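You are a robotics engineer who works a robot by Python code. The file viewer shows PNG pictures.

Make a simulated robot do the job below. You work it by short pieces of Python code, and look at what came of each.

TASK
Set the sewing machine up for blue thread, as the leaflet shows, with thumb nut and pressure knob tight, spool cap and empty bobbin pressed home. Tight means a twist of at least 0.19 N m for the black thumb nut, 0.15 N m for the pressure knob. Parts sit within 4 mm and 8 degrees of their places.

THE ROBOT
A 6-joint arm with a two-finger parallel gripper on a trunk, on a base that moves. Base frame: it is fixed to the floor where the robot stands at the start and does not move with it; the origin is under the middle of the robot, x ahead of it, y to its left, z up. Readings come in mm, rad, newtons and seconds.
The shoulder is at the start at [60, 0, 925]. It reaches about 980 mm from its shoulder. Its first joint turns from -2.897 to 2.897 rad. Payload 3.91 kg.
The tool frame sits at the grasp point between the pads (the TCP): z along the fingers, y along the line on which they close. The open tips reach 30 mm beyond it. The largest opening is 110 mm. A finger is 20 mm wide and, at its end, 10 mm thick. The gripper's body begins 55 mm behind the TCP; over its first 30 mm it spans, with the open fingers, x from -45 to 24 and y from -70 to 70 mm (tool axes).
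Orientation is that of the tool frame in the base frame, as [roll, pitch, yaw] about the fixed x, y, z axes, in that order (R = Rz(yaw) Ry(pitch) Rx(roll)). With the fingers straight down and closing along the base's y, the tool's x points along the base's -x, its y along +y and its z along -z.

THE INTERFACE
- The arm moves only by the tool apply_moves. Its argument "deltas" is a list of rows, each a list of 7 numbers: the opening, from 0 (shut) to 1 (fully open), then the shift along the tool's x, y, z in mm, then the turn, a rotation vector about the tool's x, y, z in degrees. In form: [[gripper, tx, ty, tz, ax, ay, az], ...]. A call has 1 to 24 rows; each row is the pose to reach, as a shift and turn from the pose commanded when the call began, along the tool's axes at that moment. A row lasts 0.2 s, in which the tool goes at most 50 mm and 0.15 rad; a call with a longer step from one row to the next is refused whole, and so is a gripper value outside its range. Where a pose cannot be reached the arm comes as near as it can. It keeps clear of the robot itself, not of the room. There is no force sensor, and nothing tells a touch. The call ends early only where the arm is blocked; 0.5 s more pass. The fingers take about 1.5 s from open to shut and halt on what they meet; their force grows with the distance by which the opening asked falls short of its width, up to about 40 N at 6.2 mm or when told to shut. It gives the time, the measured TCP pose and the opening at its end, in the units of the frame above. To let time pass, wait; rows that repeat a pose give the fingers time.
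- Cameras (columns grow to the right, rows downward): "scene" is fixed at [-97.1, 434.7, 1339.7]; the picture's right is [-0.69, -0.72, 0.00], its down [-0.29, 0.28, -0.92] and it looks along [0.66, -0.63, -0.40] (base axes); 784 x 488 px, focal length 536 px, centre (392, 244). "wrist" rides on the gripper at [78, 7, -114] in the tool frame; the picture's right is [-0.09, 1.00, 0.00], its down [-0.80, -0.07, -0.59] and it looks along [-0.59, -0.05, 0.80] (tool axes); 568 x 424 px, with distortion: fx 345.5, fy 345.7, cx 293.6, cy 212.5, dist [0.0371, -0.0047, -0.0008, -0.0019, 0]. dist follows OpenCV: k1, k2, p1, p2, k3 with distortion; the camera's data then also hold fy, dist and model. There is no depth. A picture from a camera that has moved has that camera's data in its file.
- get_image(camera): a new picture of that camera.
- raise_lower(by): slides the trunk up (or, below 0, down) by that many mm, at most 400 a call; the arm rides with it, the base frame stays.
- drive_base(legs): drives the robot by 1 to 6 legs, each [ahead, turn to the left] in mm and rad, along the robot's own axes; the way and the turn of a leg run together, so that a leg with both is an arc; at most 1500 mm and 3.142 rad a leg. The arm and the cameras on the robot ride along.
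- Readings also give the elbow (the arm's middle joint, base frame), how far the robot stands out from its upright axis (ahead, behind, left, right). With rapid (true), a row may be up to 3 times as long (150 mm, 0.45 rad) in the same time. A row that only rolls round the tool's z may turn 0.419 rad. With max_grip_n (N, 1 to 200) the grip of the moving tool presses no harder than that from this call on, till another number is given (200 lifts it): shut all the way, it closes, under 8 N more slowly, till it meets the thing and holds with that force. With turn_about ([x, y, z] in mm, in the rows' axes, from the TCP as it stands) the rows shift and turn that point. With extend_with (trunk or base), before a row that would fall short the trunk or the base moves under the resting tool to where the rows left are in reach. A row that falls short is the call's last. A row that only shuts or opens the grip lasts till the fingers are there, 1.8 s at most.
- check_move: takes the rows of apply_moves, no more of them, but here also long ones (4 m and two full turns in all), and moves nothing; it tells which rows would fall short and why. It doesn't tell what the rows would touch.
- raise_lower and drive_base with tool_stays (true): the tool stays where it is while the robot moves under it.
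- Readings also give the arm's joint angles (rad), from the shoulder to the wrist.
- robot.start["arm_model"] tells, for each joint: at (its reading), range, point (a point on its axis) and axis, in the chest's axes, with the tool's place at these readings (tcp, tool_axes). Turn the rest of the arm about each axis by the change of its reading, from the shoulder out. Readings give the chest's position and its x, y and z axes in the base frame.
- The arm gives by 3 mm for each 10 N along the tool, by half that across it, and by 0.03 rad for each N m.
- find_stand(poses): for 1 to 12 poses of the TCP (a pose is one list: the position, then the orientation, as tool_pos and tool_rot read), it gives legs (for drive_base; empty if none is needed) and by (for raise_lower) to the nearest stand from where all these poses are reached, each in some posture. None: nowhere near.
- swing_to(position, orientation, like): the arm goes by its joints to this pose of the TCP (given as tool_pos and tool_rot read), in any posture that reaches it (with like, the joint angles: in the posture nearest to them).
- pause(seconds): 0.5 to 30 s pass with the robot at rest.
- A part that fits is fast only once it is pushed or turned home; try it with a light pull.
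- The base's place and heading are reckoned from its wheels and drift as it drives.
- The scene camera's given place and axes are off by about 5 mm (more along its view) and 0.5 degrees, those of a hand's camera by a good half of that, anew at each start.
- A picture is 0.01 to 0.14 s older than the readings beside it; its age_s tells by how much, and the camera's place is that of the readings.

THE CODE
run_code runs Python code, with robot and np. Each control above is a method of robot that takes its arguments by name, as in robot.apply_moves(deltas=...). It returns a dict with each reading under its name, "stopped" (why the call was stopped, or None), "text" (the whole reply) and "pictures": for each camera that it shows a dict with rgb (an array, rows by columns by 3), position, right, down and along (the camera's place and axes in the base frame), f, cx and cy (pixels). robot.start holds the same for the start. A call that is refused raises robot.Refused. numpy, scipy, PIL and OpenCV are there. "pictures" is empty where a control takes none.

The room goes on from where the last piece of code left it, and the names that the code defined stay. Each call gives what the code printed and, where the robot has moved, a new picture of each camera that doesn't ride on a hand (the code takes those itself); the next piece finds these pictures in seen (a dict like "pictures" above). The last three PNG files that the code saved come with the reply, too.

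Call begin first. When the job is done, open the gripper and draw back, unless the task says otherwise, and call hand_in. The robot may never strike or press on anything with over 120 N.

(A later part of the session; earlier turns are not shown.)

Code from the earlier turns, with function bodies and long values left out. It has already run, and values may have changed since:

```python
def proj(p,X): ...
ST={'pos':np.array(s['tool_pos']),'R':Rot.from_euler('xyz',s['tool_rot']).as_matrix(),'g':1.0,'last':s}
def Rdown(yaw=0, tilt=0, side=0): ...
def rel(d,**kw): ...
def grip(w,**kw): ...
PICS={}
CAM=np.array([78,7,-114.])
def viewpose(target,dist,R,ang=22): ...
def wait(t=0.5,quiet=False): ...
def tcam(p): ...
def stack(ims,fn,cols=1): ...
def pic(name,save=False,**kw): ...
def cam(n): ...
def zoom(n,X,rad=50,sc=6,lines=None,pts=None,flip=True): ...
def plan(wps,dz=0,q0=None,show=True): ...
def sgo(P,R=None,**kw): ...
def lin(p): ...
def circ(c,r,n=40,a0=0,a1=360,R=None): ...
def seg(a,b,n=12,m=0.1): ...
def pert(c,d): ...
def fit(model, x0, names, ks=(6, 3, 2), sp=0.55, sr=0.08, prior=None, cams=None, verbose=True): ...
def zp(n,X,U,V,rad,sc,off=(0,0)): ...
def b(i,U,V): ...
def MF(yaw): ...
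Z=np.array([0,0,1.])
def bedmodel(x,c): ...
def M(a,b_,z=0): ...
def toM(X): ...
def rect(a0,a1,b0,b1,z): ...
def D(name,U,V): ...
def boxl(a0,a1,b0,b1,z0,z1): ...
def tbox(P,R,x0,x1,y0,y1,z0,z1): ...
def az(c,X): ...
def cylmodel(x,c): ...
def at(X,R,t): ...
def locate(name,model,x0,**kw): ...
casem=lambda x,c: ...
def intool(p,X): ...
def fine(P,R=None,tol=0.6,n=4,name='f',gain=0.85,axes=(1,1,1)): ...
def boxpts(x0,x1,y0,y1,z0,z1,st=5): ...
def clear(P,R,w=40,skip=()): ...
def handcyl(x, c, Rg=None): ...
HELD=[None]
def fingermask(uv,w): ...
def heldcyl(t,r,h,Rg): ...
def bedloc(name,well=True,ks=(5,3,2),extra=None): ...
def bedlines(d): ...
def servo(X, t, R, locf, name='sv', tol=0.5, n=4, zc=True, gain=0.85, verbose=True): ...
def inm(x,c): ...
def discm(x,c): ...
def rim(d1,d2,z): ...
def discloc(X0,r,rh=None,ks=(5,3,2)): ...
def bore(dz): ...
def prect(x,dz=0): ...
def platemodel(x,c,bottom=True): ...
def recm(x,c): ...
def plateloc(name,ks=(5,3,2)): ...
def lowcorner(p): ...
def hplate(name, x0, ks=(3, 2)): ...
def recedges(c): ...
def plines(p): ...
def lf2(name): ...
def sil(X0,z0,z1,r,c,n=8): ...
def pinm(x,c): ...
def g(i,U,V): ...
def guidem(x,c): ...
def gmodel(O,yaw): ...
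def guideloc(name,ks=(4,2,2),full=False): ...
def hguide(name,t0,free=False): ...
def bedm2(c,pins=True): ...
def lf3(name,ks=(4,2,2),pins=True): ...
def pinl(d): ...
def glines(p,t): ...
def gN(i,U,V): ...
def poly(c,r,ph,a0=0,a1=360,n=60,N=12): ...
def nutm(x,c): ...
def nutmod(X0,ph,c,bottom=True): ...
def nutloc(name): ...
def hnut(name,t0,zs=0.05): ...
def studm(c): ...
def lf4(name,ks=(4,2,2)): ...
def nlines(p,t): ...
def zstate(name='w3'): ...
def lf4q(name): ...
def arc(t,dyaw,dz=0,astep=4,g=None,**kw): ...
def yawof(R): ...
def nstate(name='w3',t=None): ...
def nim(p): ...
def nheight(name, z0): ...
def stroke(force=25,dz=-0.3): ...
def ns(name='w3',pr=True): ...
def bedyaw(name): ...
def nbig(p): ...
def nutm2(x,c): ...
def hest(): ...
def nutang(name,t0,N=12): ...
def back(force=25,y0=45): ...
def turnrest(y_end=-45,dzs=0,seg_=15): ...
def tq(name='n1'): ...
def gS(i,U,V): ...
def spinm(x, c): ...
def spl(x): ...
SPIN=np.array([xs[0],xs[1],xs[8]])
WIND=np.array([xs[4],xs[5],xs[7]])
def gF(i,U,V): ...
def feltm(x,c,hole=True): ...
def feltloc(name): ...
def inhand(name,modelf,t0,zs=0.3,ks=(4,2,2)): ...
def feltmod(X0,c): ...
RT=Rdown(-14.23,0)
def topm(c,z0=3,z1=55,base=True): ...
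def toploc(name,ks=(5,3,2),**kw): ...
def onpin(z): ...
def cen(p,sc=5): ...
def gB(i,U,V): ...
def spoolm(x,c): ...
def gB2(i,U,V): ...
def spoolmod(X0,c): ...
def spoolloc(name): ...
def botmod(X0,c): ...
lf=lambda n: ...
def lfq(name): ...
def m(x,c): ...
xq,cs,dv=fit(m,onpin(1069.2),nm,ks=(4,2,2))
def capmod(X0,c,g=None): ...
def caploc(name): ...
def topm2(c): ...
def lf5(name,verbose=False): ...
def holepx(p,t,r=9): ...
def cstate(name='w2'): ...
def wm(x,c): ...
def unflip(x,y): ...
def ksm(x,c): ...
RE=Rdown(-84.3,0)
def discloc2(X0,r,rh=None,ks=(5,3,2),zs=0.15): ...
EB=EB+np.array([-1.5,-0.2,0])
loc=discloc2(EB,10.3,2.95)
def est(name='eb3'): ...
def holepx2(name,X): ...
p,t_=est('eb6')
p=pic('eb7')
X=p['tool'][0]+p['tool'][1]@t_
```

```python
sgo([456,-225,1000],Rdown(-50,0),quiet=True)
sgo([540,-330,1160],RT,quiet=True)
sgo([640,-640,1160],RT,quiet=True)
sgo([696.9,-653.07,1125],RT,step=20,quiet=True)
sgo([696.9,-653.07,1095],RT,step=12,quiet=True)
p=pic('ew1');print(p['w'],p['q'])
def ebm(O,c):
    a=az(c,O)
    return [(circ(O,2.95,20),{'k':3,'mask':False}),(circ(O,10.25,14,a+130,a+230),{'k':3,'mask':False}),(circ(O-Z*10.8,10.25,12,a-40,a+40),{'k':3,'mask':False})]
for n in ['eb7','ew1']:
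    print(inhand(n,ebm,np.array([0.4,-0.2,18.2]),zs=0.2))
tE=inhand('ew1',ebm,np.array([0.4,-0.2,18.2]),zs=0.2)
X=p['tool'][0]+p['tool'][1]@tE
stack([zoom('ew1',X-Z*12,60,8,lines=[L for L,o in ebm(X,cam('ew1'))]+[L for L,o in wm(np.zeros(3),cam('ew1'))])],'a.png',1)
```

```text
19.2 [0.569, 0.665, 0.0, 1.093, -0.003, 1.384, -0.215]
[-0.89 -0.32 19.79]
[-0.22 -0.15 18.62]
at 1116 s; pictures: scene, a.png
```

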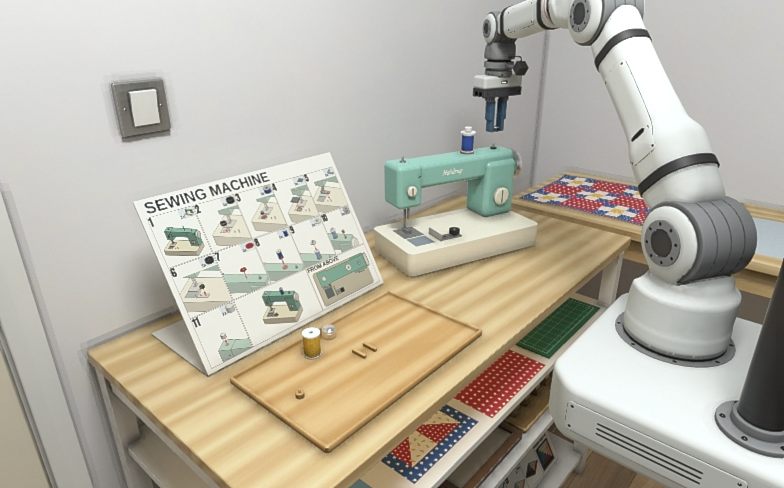

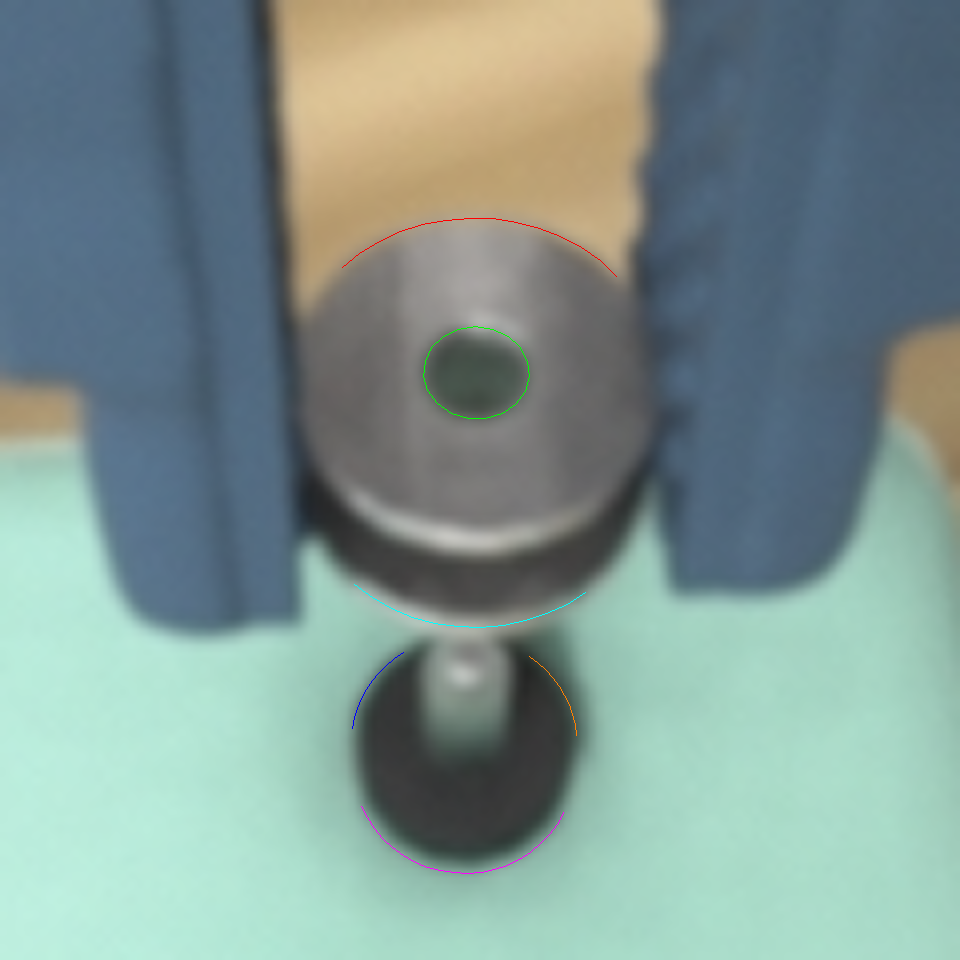

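```python
tE=np.array([0.0,-0.17,18.25]);tEb=tE+[0,0,11.05]
HELD[0]=heldcyl(tE,10.8,11.3,RT)
def wloc(name,verbose=False):
    x_,_,_=fit(wm,[0.2,0.1,0],[name],sp=0,ks=(5,3,2),prior=[1.5,1.5,0.15],verbose=verbose);return x_
def estate(name='ew2'):
    p=pic(name);d=wloc(name);d2=lf5(name);X=p['tool'][0]+p['tool'][1]@tEb-d
    lag=ST['pos']+RT@tEb-X
    print('gap %.1f'%(X[2]-WIND[2]),'xy',(X-WIND)[:2],'d',d,'d2',d2,'cmd-true',lag,'w',p['w']);return X
X=estate()
rel(np.r_[(WIND-X)[:2]*0.9,-14],step=7,quiet=True);X=estate()
rel(np.r_[(WIND-X)[:2]*0.9,-8],step=4,quiet=True);X=estate()
stack([zoom('ew2',WIND+[0,0,15],60,8,lines=[L for L,o in wm(wloc('ew2'),cam('ew2'))])],'a.png',1)
```

```text
gap 39.5 xy [-0.12  0.06] d [ 0.29 -0.24  0.02] d2 [ 0.14 -0.2   0.25] cmd-true [ 0.08 -0.22 -0.72] w 19.2
gap 24.4 xy [-1.04 -0.32] d [ 0.32  0.63 -0.  ] d2 [0.22 0.54 0.03] cmd-true [1.11 0.1  0.45] w 19.2
gap 16.8 xy [ 1.15 -0.38] d [ 0.66 -0.5   0.  ] d2 [ 0.48 -0.6   0.03] cmd-true [-0.14  0.46  0.04] w 19.2
at 1119 s; pictures: scene, a.png
```

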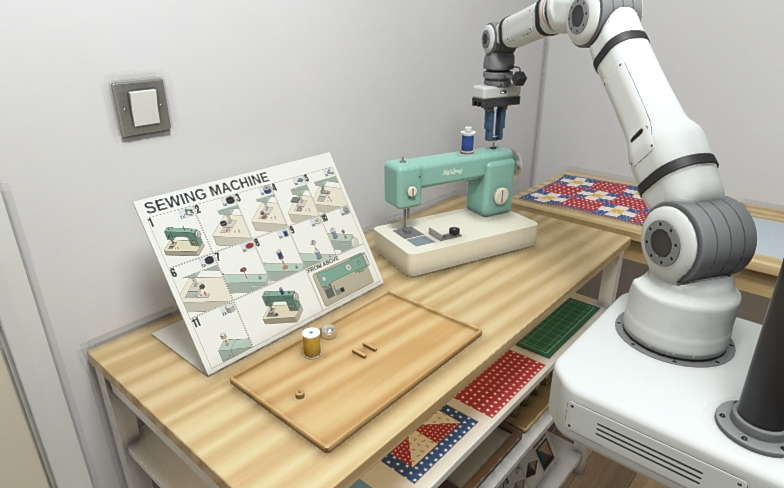

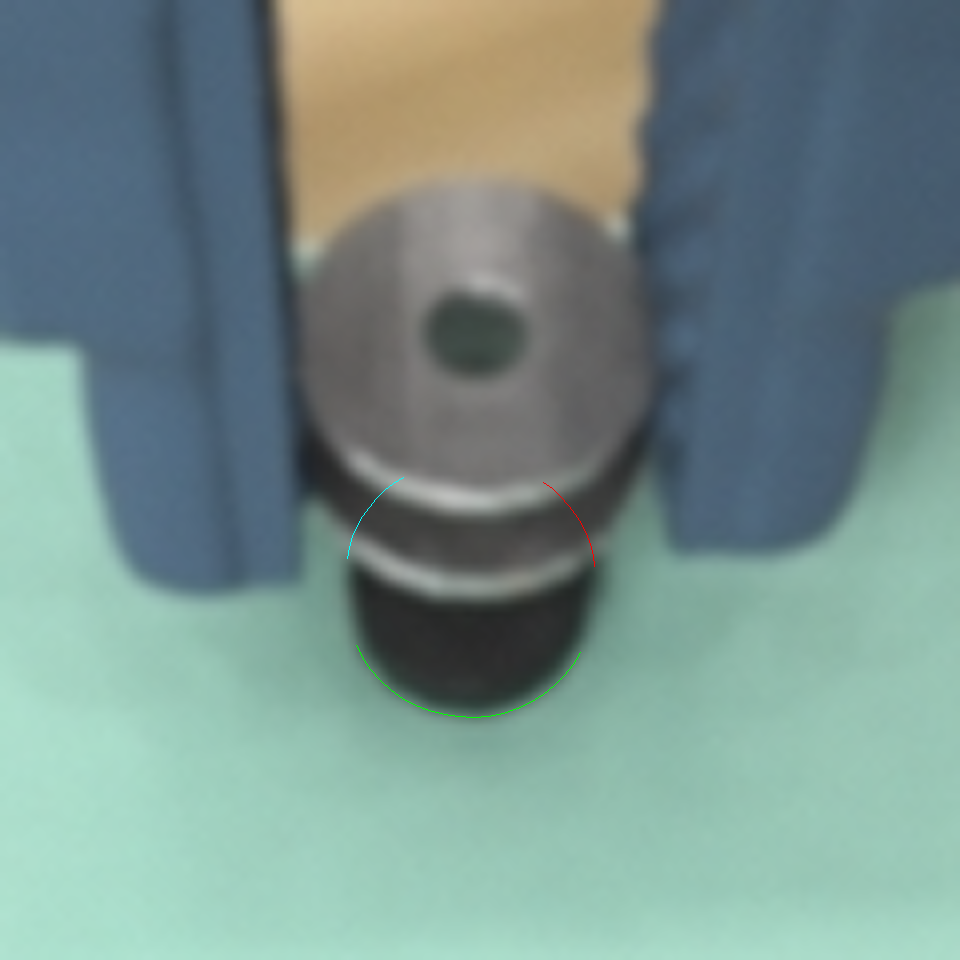

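```python
rel([-0.8,0.2,-1.5],quiet=True);X=estate()
e=(WIND-X)[:2]
rel(np.r_[e*0.5,-1.5],quiet=True);X=estate()
```

```text
gap 15.9 xy [-0.24 -0.45] d [ 1.06  0.84 -0.  ] d2 [0.89 0.87 0.21] cmd-true [ 0.45  0.72 -0.63] w 19.2
gap 13.5 xy [ 0.23 -0.55] d [ 0.64  0.24 -0.  ] d2 [0.49 0.16 0.06] cmd-true [0.1  1.05 0.32] w 19.2
at 1121 s; pictures: scene
```

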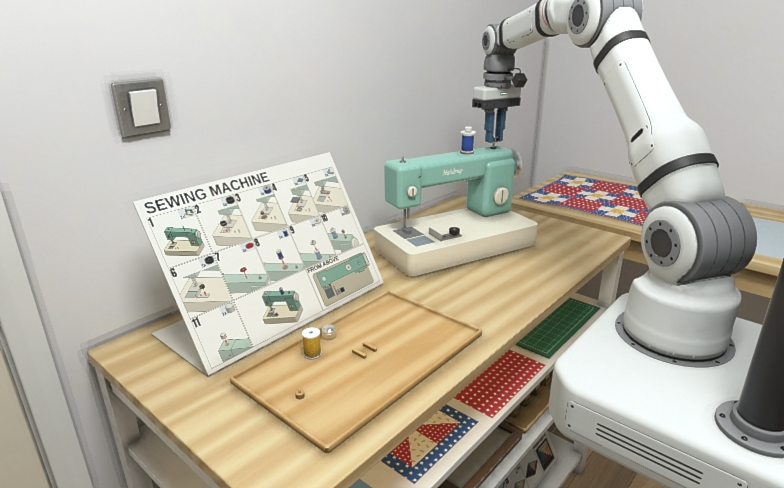

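```python
rel([0,0.2,-2],quiet=True);X=estate()
for i in range(3):
    rel([0,0,-2],quiet=True);X=estate()
    if (ST['pos']+RT@tEb-X)[2]<-2.2:break
print(inhand('ew2',ebm,tE,zs=0.2))
stack([zoom('ew2',WIND+[0,0,12],60,8)],'a.png',1)
```

```text
gap 12.1 xy [-0.24  0.14] d [1.02 0.55 0.  ] d2 [0.84 0.56 0.21] cmd-true [ 0.56  0.55 -0.27] w 19.2
gap 9.7 xy [ 0.24 -0.02] d [0.79 0.52 0.  ] d2 [0.67 0.47 0.16] cmd-true [0.09 0.71 0.1 ] w 19.2
gap 8.1 xy [0.13 0.17] d [ 0.52 -0.18  0.  ] d2 [ 0.23 -0.42  0.17] cmd-true [ 0.2   0.52 -0.33] w 19.2
gap 5.9 xy [0.21 0.41] d [0.2 0.1 0. ] d2 [-0.12  0.1   0.23] cmd-true [ 0.12  0.29 -0.08] w 19.2
[ 0.31 -0.02 18.17]
at 1126 s; pictures: scene, a.png
```

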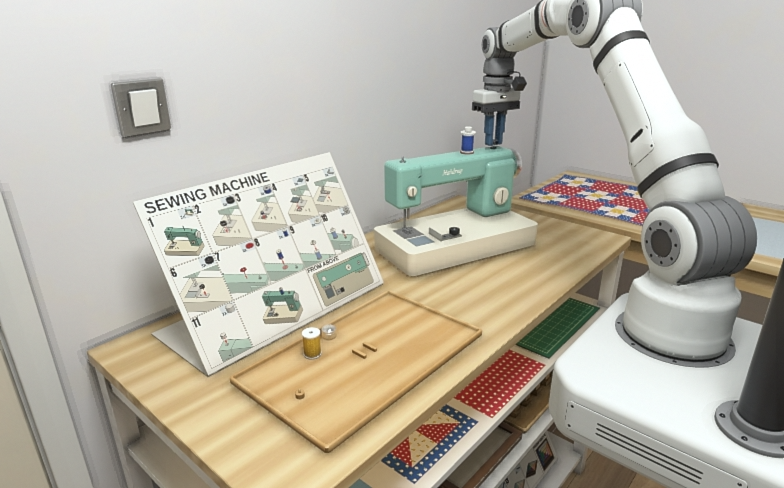

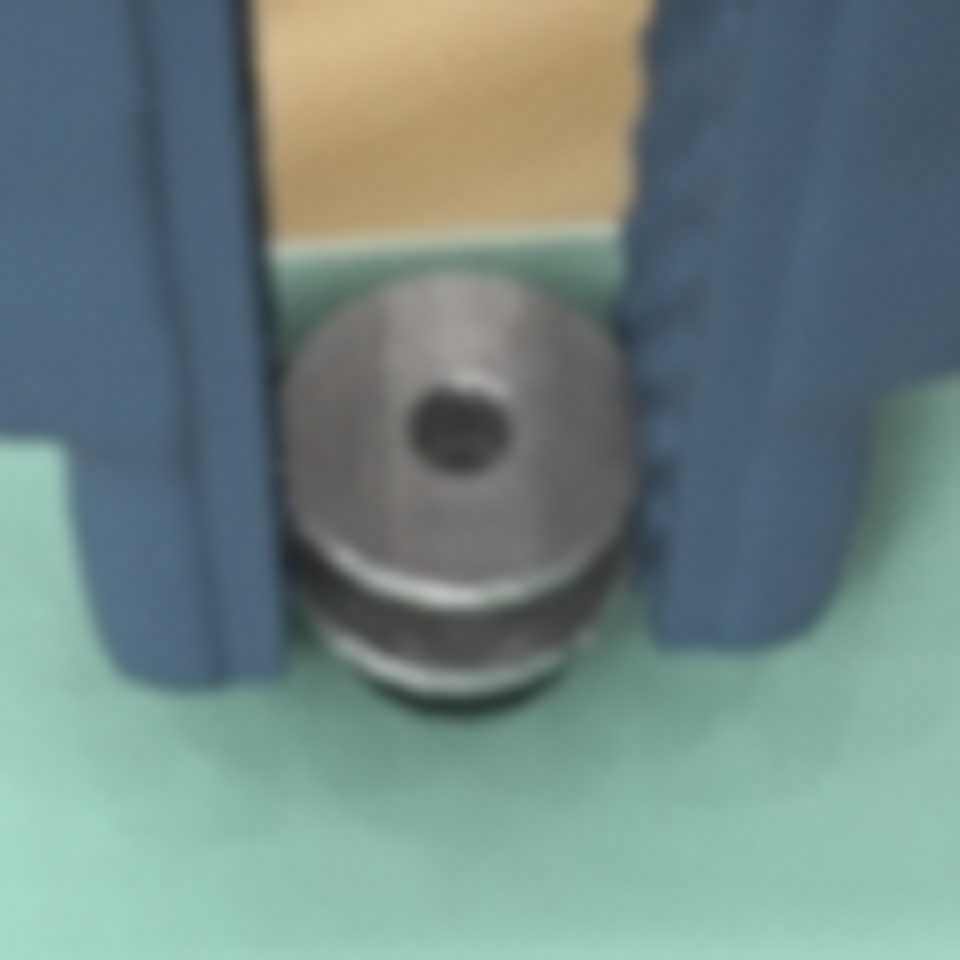

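```python
def spm(x,c):
    a=az(c,SPIN);return [(circ(xq-Z*41,14,30,a-60,a+60)+x,{'chw':(1,0,0),'k':3})]
def estate2(name='ew3'):
    p=pic(name);Xr=p['tool'][0]+p['tool'][1]@tEb
    d0=np.r_[(Xr-WIND)[:2]-[0.3,0.2],0]
    x_,_,_=fit(spm,d0,[name],sp=0,ks=(5,3,2),prior=[0.1,0.4,2],verbose=False)
    X=Xr-x_;lag=ST['pos']+RT@tEb-X
    ih=inhand(name,ebm,tE,zs=0.05)
    print('gap vis %.1f  read %.1f'%(X[2]-WIND[2],Xr[2]-WIND[2]),'cmd-true',lag,'inhand',ih,'w',p['w'],'q',p['q'][1],p['q'][3]);return X,lag
X,lag=estate2()
for i in range(6):
    rel([0,0,-2],quiet=True);X,lag=estate2()
    if lag[2]<-4.5:break
stack([zoom('ew3',WIND+[0,0,12],60,8)],'a.png',1)
```

```text
gap vis 6.2  read 6.0 cmd-true [ 0.01  0.42 -0.42] inhand [ 0.28 -0.03 18.25] w 19.2 q 0.679 1.159
gap vis 3.7  read 4.7 cmd-true [0.01 0.59 0.07] inhand [ 0.01 -0.1  18.27] w 19.2 q 0.677 1.169
gap vis 1.5  read 1.5 cmd-true [0.01 0.37 0.27] inhand [-0.1  -0.14 18.27] w 19.2 q 0.677 1.173
gap vis -0.1  read 0.6 cmd-true [ 0.    0.83 -0.11] inhand [-0.12 -0.13 18.27] w 19.2 q 0.682 1.171
gap vis 0.3  read -0.0 cmd-true [-0.    0.99 -2.46] inhand [-0.16 -0.13 18.27] w 19.2 q 0.681 1.175
gap vis 0.2  read -0.1 cmd-true [-0.    0.96 -4.36] inhand [-0.29 -0.13 18.27] w 19.2 q 0.681 1.175
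gap vis -0.8  read -0.1 cmd-true [ 0.    0.73 -5.38] inhand [-0.8  -0.17 18.27] w 18.8 q 0.681 1.178
at 1132 s; pictures: scene, a.png
```

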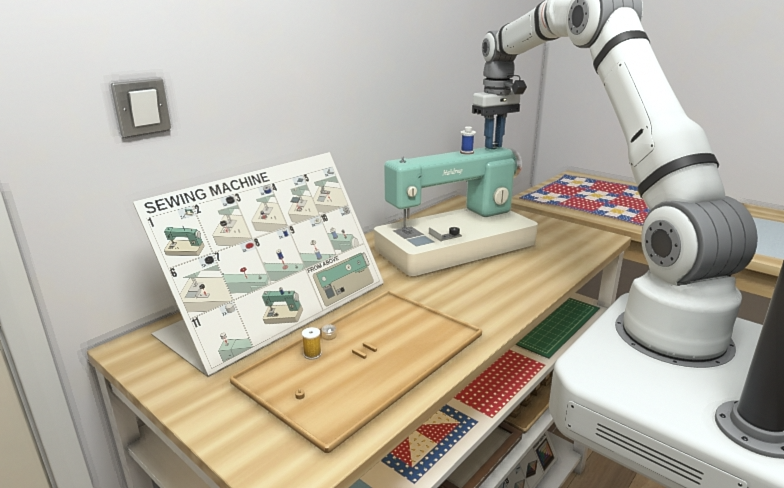

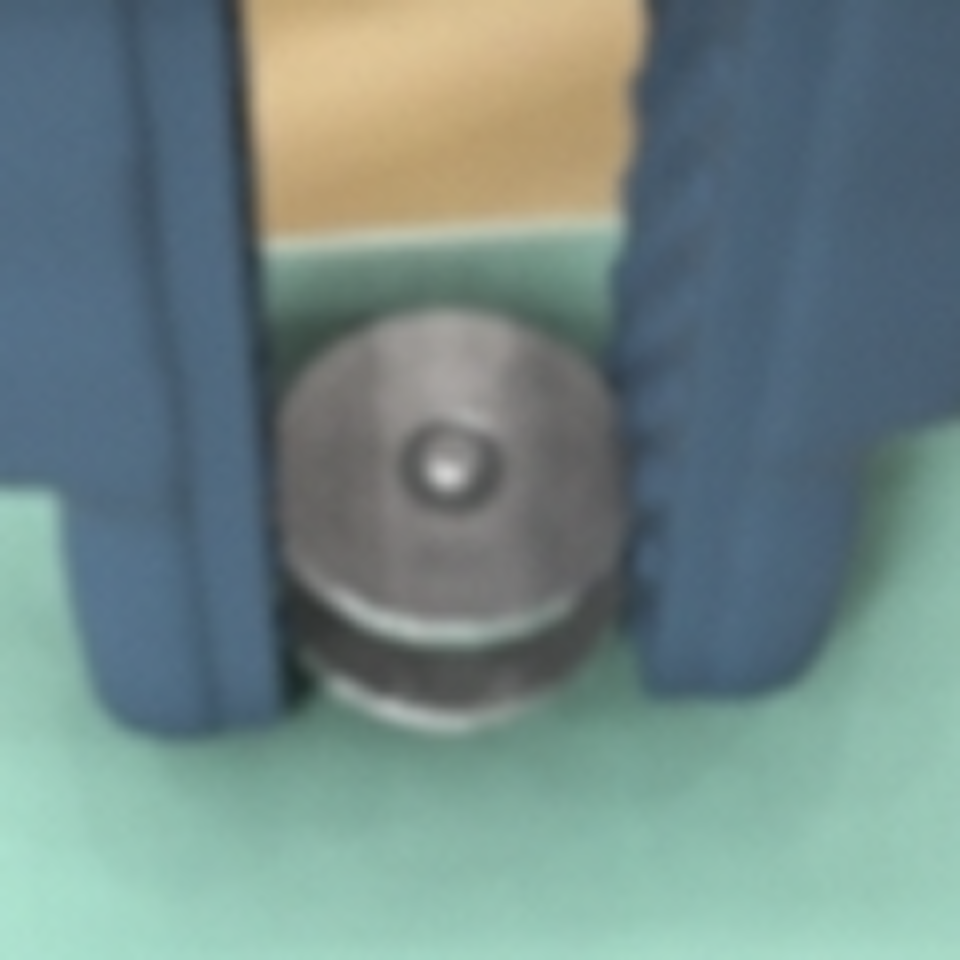

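```python
grip(0,max_grip_n=40,quiet=True);X,lag=estate2()
rel([0,0,-2],quiet=True);X,lag=estate2()
wait(0.6,True)
rel([0,-0.4,-lag[2]],step=4,quiet=True);X,lag=estate2()
for i in range(3):
    rel([0,0,0.8],quiet=True);X,lag=estate2()
stack([zoom('ew3',WIND+[0,0,12],60,8)],'a.png',1)
```

```text
gap vis -0.9  read -0.2 cmd-true [ 0.01  0.66 -5.27] inhand [-0.86 -0.16 18.27] w 18.9 q 0.681 1.176
gap vis -0.9  read -0.2 cmd-true [ 0.01  0.66 -7.24] inhand [-0.83 -0.19 18.27] w 18.7 q 0.681 1.176
gap vis -1.1  read -0.4 cmd-true [0.01 0.31 0.13] inhand [-0.94 -0.17 18.27] w 18.7 q 0.682 1.171
gap vis -1.0  read -0.4 cmd-true [0.   0.31 0.87] inhand [-0.9  -0.16 18.27] w 18.7 q 0.682 1.171
gap vis 2.1  read 1.7 cmd-true [-0.01  0.5  -1.41] inhand [-0.73 -0.19 18.27] w 18.7 q 0.682 1.166
gap vis 1.2  read 1.9 cmd-true [ 0.02 -0.28  0.3 ] inhand [-0.88 -0.21 18.27] w 18.7 q 0.681 1.169
at 1138 s; pictures: scene, a.png
```

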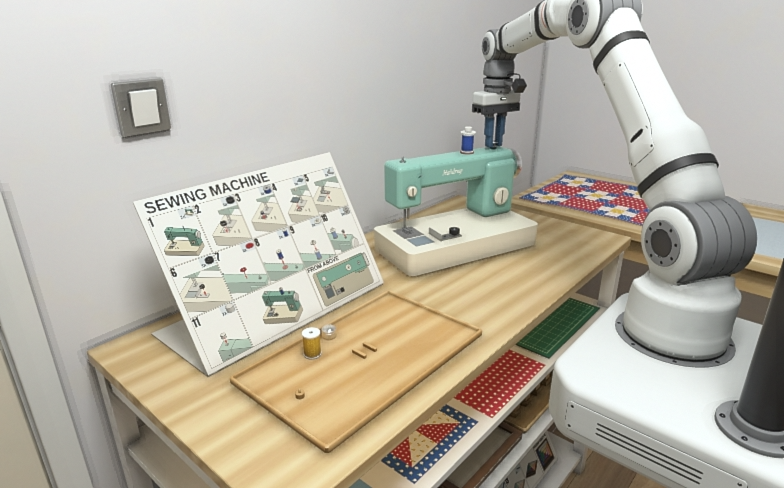

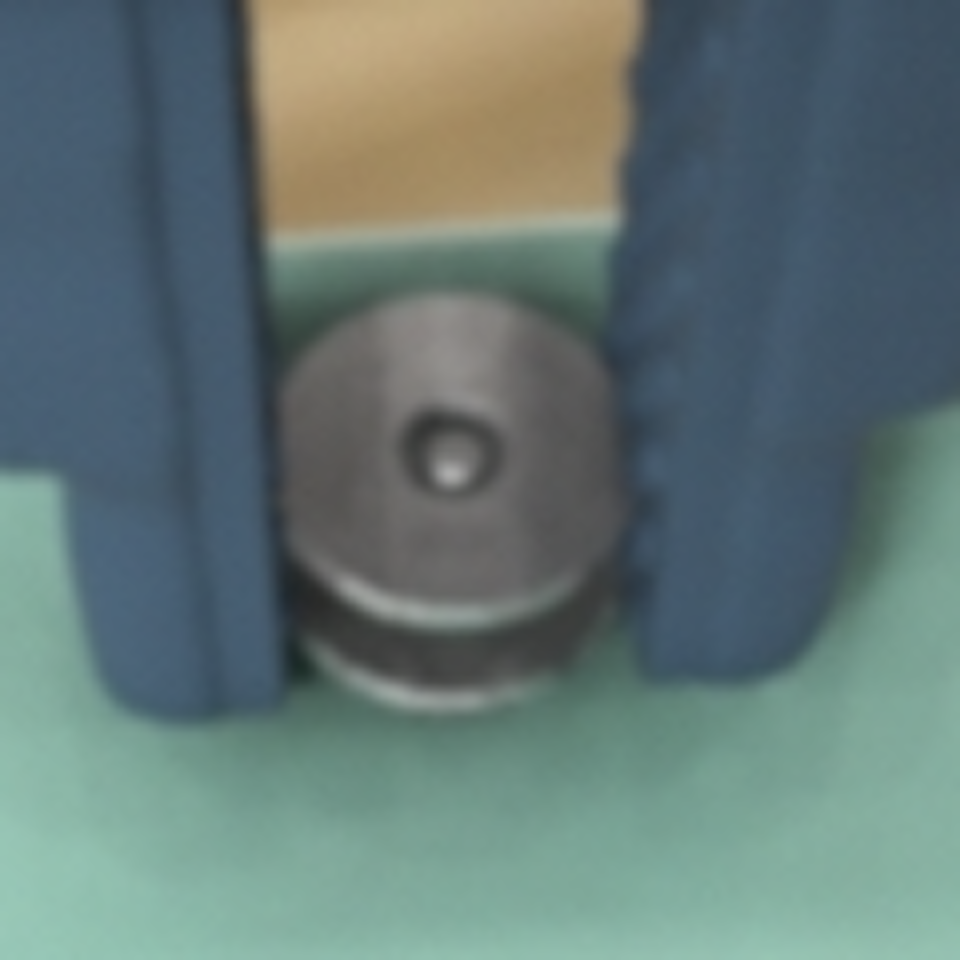

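```python
def tipoff(name):
    p=PICS[name];t=np.array([-0.85,-0.17,18.25]);u,v=proj(tcam(p),t)[0]
    g=lin(p)[...,1];u0,v0=int(round(u)),int(round(v));w=g[v0-3:v0+5,u0-4:u0+4]
    w=np.maximum(w-np.percentile(w,80),0);vv,uu=np.mgrid[v0-3:v0+5,u0-4:u0+4]
    return np.array([(w*uu).sum()/w.sum()-u,(w*vv).sum()/w.sum()-v])
ims=[]
for i in range(9):
    rel([0,0,-0.5],quiet=True);X,lag=estate2();print('    tip',tipoff('ew3'))
```

```text
gap vis 1.3  read 1.4 cmd-true [ 0.01 -0.04 -0.33] inhand [-0.88 -0.22 18.27] w 18.7 q 0.682 1.168
    tip [-0.26 -2.33]
gap vis 1.3  read 0.9 cmd-true [ 0.01  0.03 -0.88] inhand [-0.88 -0.23 18.27] w 18.7 q 0.682 1.166
    tip [-0.31 -2.3 ]
gap vis 0.2  read 0.4 cmd-true [ 0.    0.29 -0.25] inhand [-0.82 -0.2  18.27] w 18.7 q 0.684 1.168
    tip [-0.16 -2.09]
gap vis 0.1  read 0.2 cmd-true [ 0.    0.39 -0.67] inhand [-0.81 -0.2  18.27] w 18.7 q 0.686 1.168
    tip [-0.13 -2.11]
gap vis -0.9  read -1.2 cmd-true [-0.01  0.67 -0.14] inhand [-0.86 -0.16 18.27] w 18.7 q 0.684 1.169
    tip [ 1.16 -1.52]
gap vis -1.0  read -1.2 cmd-true [-0.01  0.63 -0.51] inhand [-0.86 -0.14 18.27] w 18.7 q 0.684 1.169
    tip [ 1.3 -1.5]
gap vis -1.1  read -1.2 cmd-true [-0.01  0.65 -0.99] inhand [-0.85 -0.15 18.27] w 18.7 q 0.684 1.169
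    tip [ 1.35 -1.46]
gap vis -1.7  read -1.3 cmd-true [ 0.01  0.33 -0.82] inhand [-0.79 -0.2  18.27] w 18.7 q 0.682 1.175
    tip [ 1.15 -0.51]
gap vis -1.8  read -1.3 cmd-true [ 0.01  0.28 -1.2 ] inhand [-0.79 -0.17 18.27] w 18.7 q 0.684 1.173
    tip [ 1.24 -0.47]
at 1146 s; pictures: scene
```

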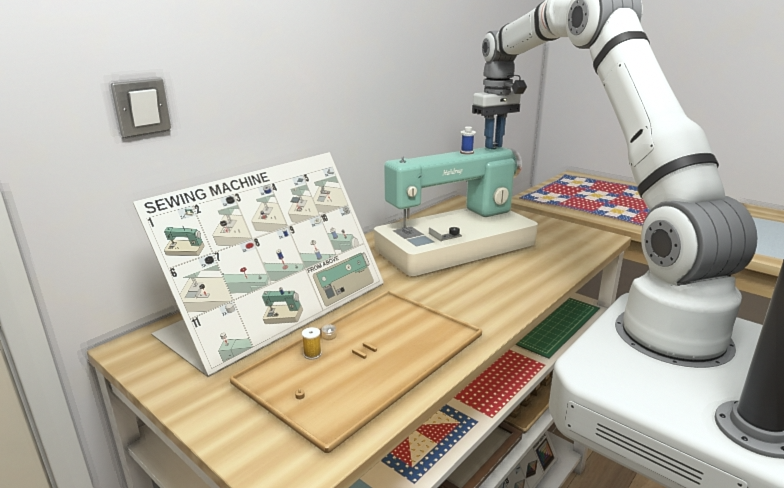

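```python
ims=[zoom('ew3',WIND+[0,0,8],35,8)]
for i in range(3):
    rel([0,0,-2],quiet=True);X,lag=estate2();print('    tip',tipoff('ew3'));ims.append(zoom('ew3',WIND+[0,0,8],35,8))
stack(ims,'a.png',2)
```

```text
gap vis -1.9  read -1.3 cmd-true [ 0.01  0.26 -3.16] inhand [-0.8  -0.17 18.27] w 18.7 q 0.682 1.173
    tip [ 1.29 -0.26]
gap vis -2.1  read -1.1 cmd-true [ 0.01  0.2  -4.9 ] inhand [-0.79 -0.17 18.27] w 18.7 q 0.682 1.175
    tip [ 1.25 -0.1 ]
gap vis -2.2  read -1.2 cmd-true [ 0.01  0.19 -6.88] inhand [-0.8  -0.16 18.27] w 18.7 q 0.682 1.176
    tip [1.17 0.02]
at 1149 s; pictures: scene, a.png
```

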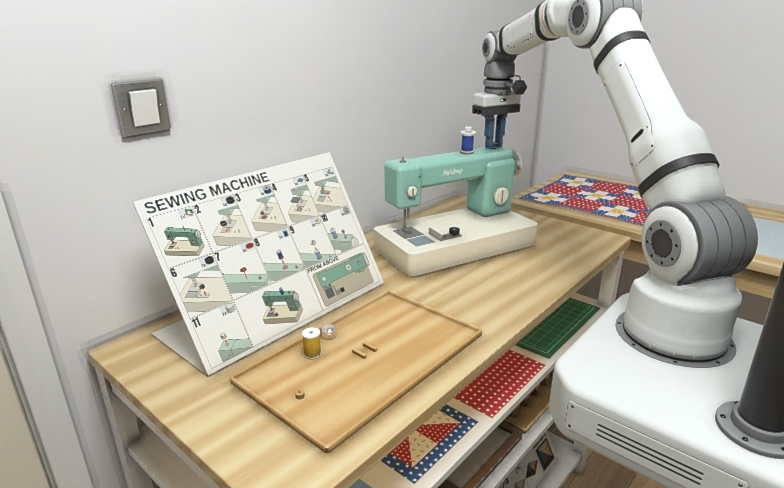

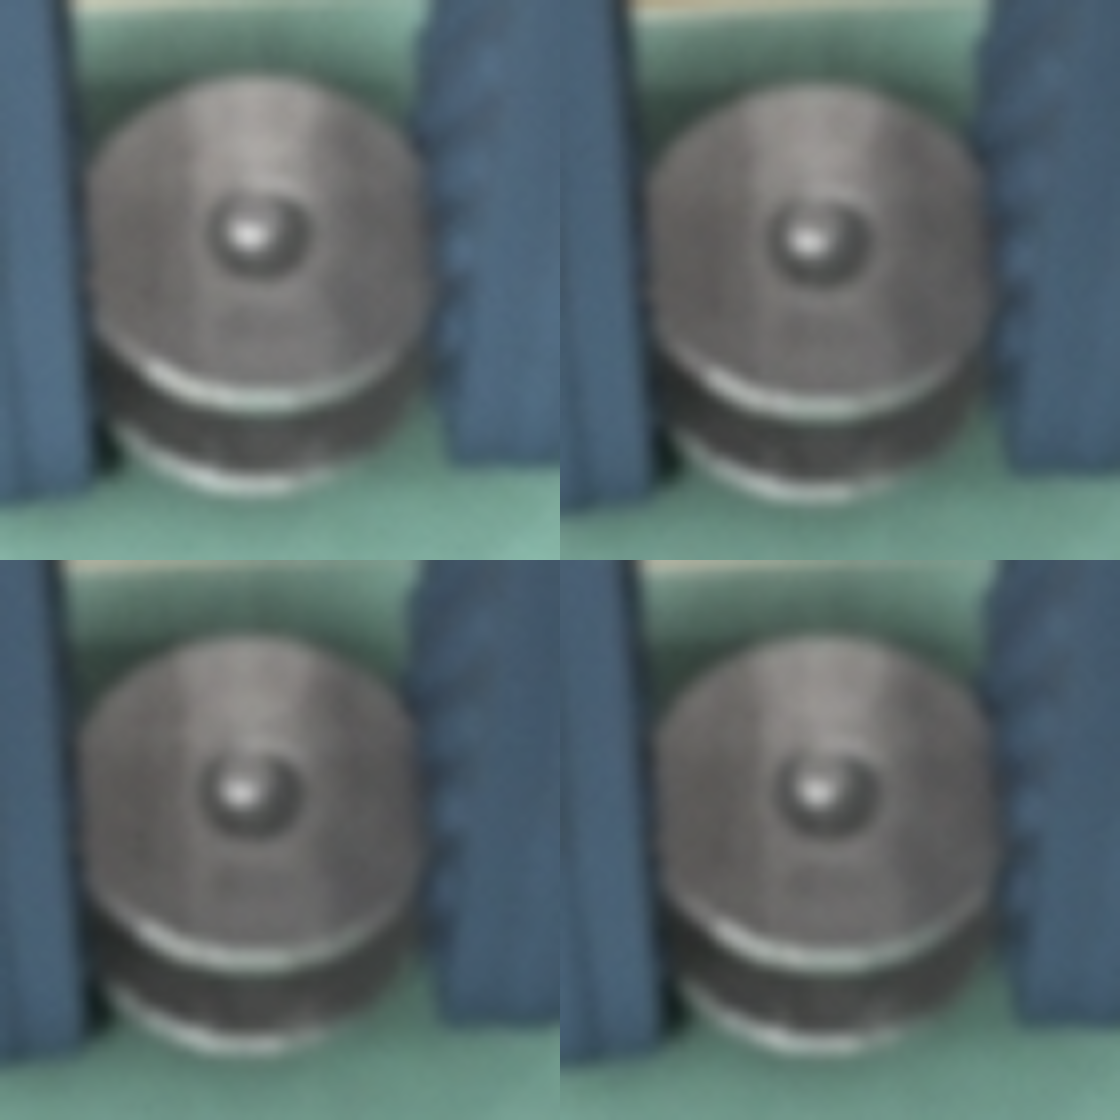

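```python
rel([0,0,-lag[2]-0.3],step=4,quiet=True);X,lag=estate2()
grip(24,quiet=True);p=pic('ew4')
grip(0,max_grip_n=3,quiet=True);wait(1.0,True);X,lag=estate2('ew5');ims=[zoom('ew4',WIND+[0,0,8],40,7),zoom('ew5',WIND+[0,0,8],40,7)]
for i in range(2):
    rel([0,0,2],quiet=True);X,lag=estate2('ew6');ims.append(zoom('ew6',WIND+[0,0,8],40,7))
stack(ims,'a.png',2)
```

```text
gap vis -2.0  read -0.1 cmd-true [ 0.02  0.18 -0.47] inhand [-0.83 -0.16 18.27] w 18.7 q 0.682 1.173
gap vis -2.2  read -1.8 cmd-true [-0.01  0.7  -0.24] inhand [-1.93 -0.32 18.26] w 19.4 q 0.686 1.173
gap vis -0.3  read -0.5 cmd-true [-0.01  0.73 -0.14] inhand [-1.9  -0.31 18.26] w 19.4 q 0.684 1.169
gap vis 0.8  read 1.9 cmd-true [0.01 0.53 0.77] inhand [-1.67 -0.2  18.24] w 19.4 q 0.682 1.168
at 1156 s; pictures: scene, a.png
```

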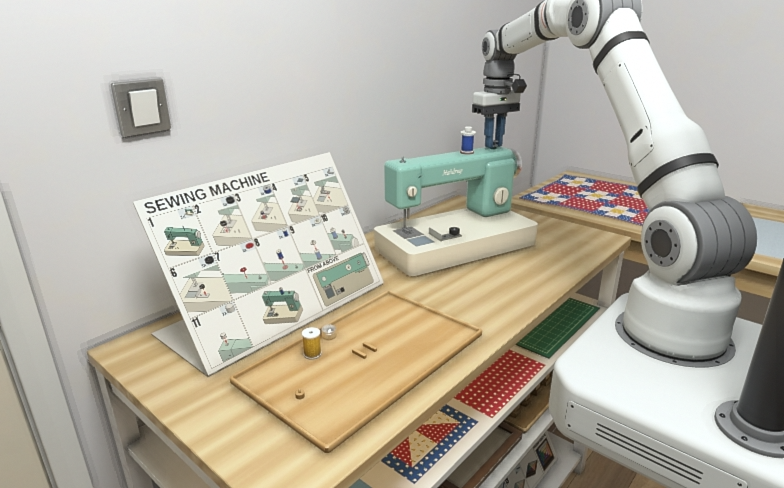

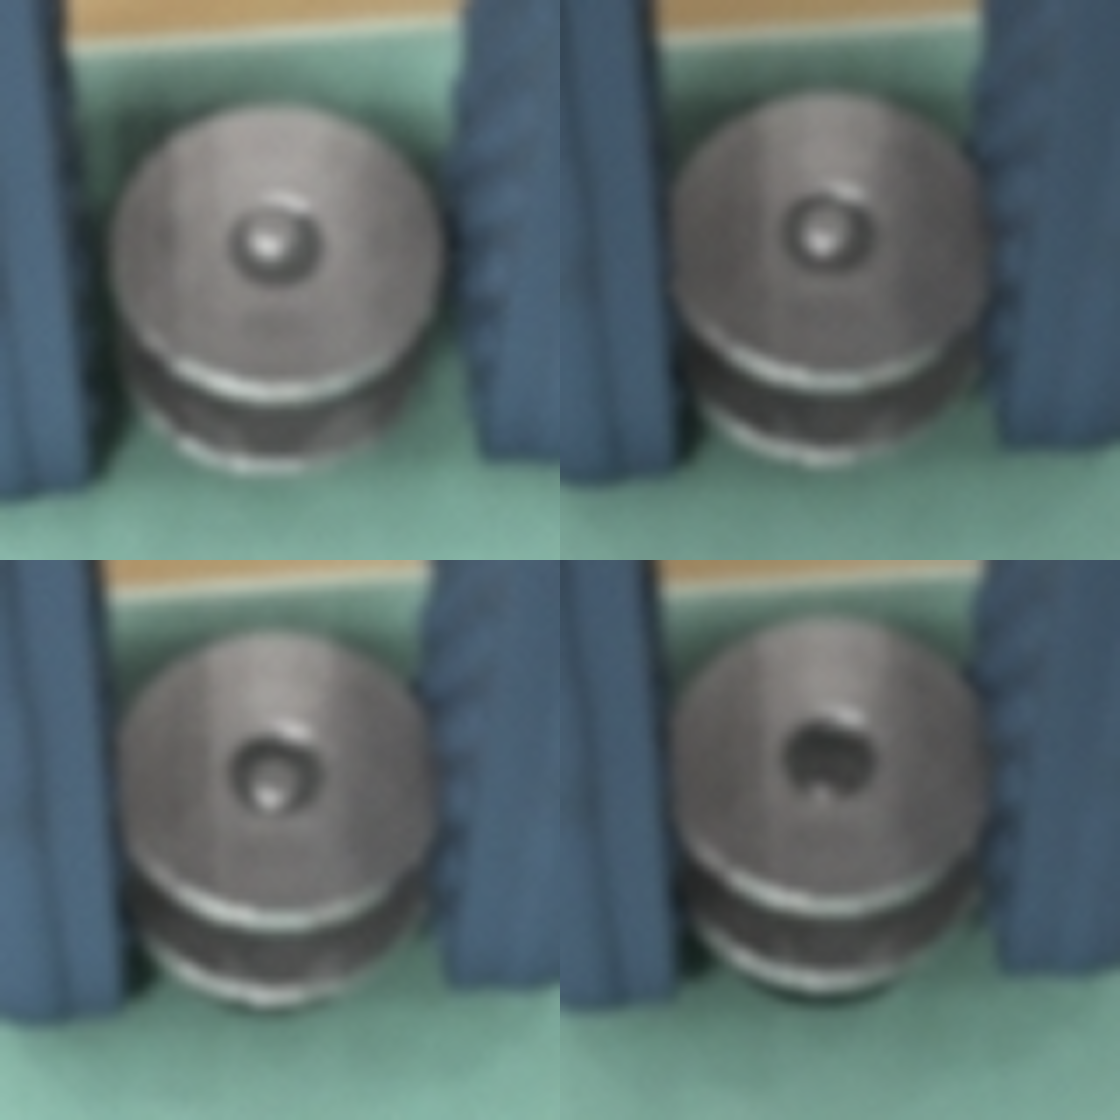

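```python
rel([0,0,-3.5],step=2,quiet=True);X,lag=estate2()
grip(34,max_grip_n=200,quiet=True);HELD[0]=None
rel([0,0,50],step=15,quiet=True)
p=pic('ew7')
print([k for k in PICS])
T=WIND+[0,0,5]
for tl in (45,55,60):
    R_=Rdown(-14.23,tl);P=viewpose(T,165,R_,ang=24);print(tl,P,clear(P,R_,60),plan([(P+[0,0,30],R_),(P,R_)],show=False)[0], (P+R_@CAM))
```

```text
gap vis -1.6  read -0.8 cmd-true [ 0.01  0.17 -0.37] inhand [-1.99 -0.32 18.26] w 19.4 q 0.682 1.176
['L0', 'LT0', 'LT1', 'LT2', 'LM0', 'LM1', 'LM2', 'LB0', 'LB1', 'LB2', 'T0', 'T1', 'T2', 'M0', 'M1', 'F0', 'F1', 'F2', 'C0', 'C1', 'C2', 'C3', 'C4', 'C5', 'C6', 'C7', 'C8', 'C9', 'C10', 'C11', 'C12', 'C13', 'C14', 'C15', 'G110', 'G80', 'G50', 'G25', 'G0', 'D0', 'D1', 'D2', 'D3', 'D4', 'B0', 'B1', 'B2', 'B3', 'B4', 'B5', 'B6', 'B7', 'B8', 'B9', 'B10', 'H0', 'H1', 'H2', 'SG1', 'SG2', 'tmp', 'tch807', 'tch805', 'tch804', 'tch803', 'tch802', 'tch801', 'p1', 'p2', 'f', 'p3', 'h1', 'w1', 'sv', 'w2', 'w3', 'w4', 'w5', 'K0', 'K1', 'K2', 'BB0', 'BB1', 'BB2', 'BB3', 'p4', 'p5', 'PL0', 'PL1', 'PL2', 'PL3', 'PL4', 'GD0', 'GD1', 'GD2', 'GD3', 'GD4', 'N0', 'N1', 'N2', 'N3', 'N4', 'N5', 'sc', 'n1', 'n2', 'NS0', 'NS1', 'NS2', 'S0', 'S1', 'S2', 'S3', 'S4', 'S5', 'FE0', 'FE1', 'FE2', 'FE3', 'FE4', 'SB0', 'SB1', 'SB2', 'SB3', 'SB4', 'SB5', 'SQ0', 'SQ1', 'SQ2', 'CA0', 'CA1', 'CA2', 'CA3', 'CA4', 'CA5', 'CA6', 'cap_rel', 'cap_up', 'wd1', 'wd2', 'ks1', 'ks2', 'ks3', 'ks4', 'ks5', 'eb1', 'eb2', 'eb3', 'eb4', 'eb5', 'eb6', 'eb7', 'ew1', 'ew2', 'ew3', 'ew4', 'ew5', 'ew6', 'ew7']
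45 [ 678.68 -650.57 1065.56] (12.7, 'fing', 'arm') True [ 548.8  -610.41 1091.02]
55 [ 673.28 -649.2  1061.87] (11.9, 'fing', 'arm') True [ 541.12 -608.46 1063.37]
60 [ 670.84 -648.58 1059.68] (11.5, 'fing', 'arm') True [ 539.06 -607.94 1049.13]
at 1160 s; pictures: scene
```

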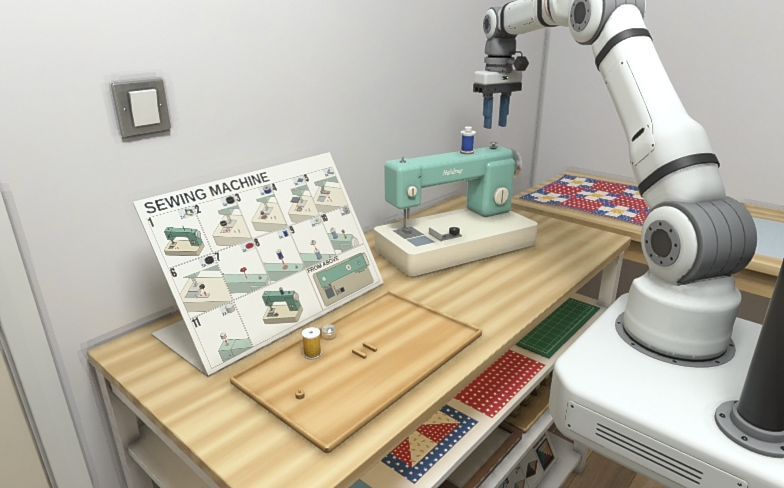

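```python
for yw in (-14.23,-5,5):
  for tl in (50,60,65):
    R_=Rdown(yw,tl);P=viewpose(T,170,R_,ang=20)
    ok,Q=plan([(P+[0,0,45],R_),(P,R_)],show=False);Q=np.array(Q)
    print(yw,tl,P,clear(P,R_,34),ok,Q[-1],'maxstep',np.abs(np.diff(Q,axis=0)).max().round(2),'min|q6|',np.abs(Q[:,5]).min().round(2))
```

```text
-14.23 50 [ 674.84 -649.44 1076.5 ] (9.9, 'fing', 'wind') True [ 0.66  0.32  0.    1.92  1.37  0.24 -1.56  0.  ] maxstep 0.27 min|q6| 0.24
-14.23 60 [ 667.65 -647.62 1071.95] (8.8, 'fing', 'wind') True [ 0.68  0.32  0.    2.04  2.26  0.37 -2.46  0.  ] maxstep 0.41 min|q6| 0.26
-14.23 65 [ 664.38 -646.78 1069.21] (8.2, 'fing', 'wind') True [ 0.69  0.33  0.    2.09  2.45  0.49 -2.66  0.  ] maxstep 0.38 min|q6| 0.25
-5 50 [ 674.54 -653.02 1076.5 ] (9.5, 'fing', 'wind') True [ 0.71  0.35  0.    1.88  1.31  0.41 -1.64  0.  ] maxstep 0.22 min|q6| 0.41
-5 60 [ 667.16 -652.38 1071.95] (8.5, 'fing', 'wind') True [ 0.74  0.35  0.    2.    1.9   0.5  -2.24  0.  ] maxstep 0.24 min|q6| 0.42
-5 65 [ 663.79 -652.08 1069.21] (8.2, 'fing', 'wind') True [ 0.76  0.36  0.    2.04  2.09  0.59 -2.44  0.  ] maxstep 0.25 min|q6| 0.42
5 50 [ 674.87 -656.91 1076.5 ] (9.3, 'fing', 'wind') True [ 0.76  0.39  0.    1.82  1.23  0.58 -1.71  0.  ] maxstep 0.16 min|q6| 0.58
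5 60 [ 667.49 -657.55 1071.95] (9.0, 'fing', 'wind') True [ 0.8   0.39  0.    1.92  1.64  0.66 -2.13  0.  ] maxstep 0.18 min|q6| 0.59
5 65 [ 664.12 -657.85 1069.21] (9.1, 'fing', 'wind') True [ 0.82  0.4   0.    1.96  1.8   0.74 -2.29  0.  ] maxstep 0.18 min|q6| 0.57
at 1160 s; pictures: none, as the robot has not moved
```

```python
RS=Rdown(5,65);PS=viewpose(T,172,RS,ang=18)+[0,0,3];print(PS,clear(PS,RS,34))
sgo([680,-655,1125],Rdown(5,0),quiet=True)
sgo(PS+[0,0,45],RS,quiet=True);sgo(PS,RS,step=15)
p=pic('es1',save=True)
d=np.zeros(3)
stack([zoom('es1',T,35,12),zoom('es1',T,35,12,lines=[circ(WIND,7.9),circ(WIND-Z*4.1,7.9),circ(WIND,10.25),circ(WIND+Z*11.05,10.25)]),zoom('es1',[716.3,-575.5,1060],84,5)],'a.png',2)
```

```text
[ 662.76 -657.91 1078.36] (17.6, 'fing', 'wind')
 t 1164.4 pos [ 662.2 -657.1 1077.8] dP [-0.56  0.81 -0.56] dR [ 0.23 -0.01  0.  ] w 34.4 stop None
at 1165 s; pictures: scene, es1.png, a.png
```

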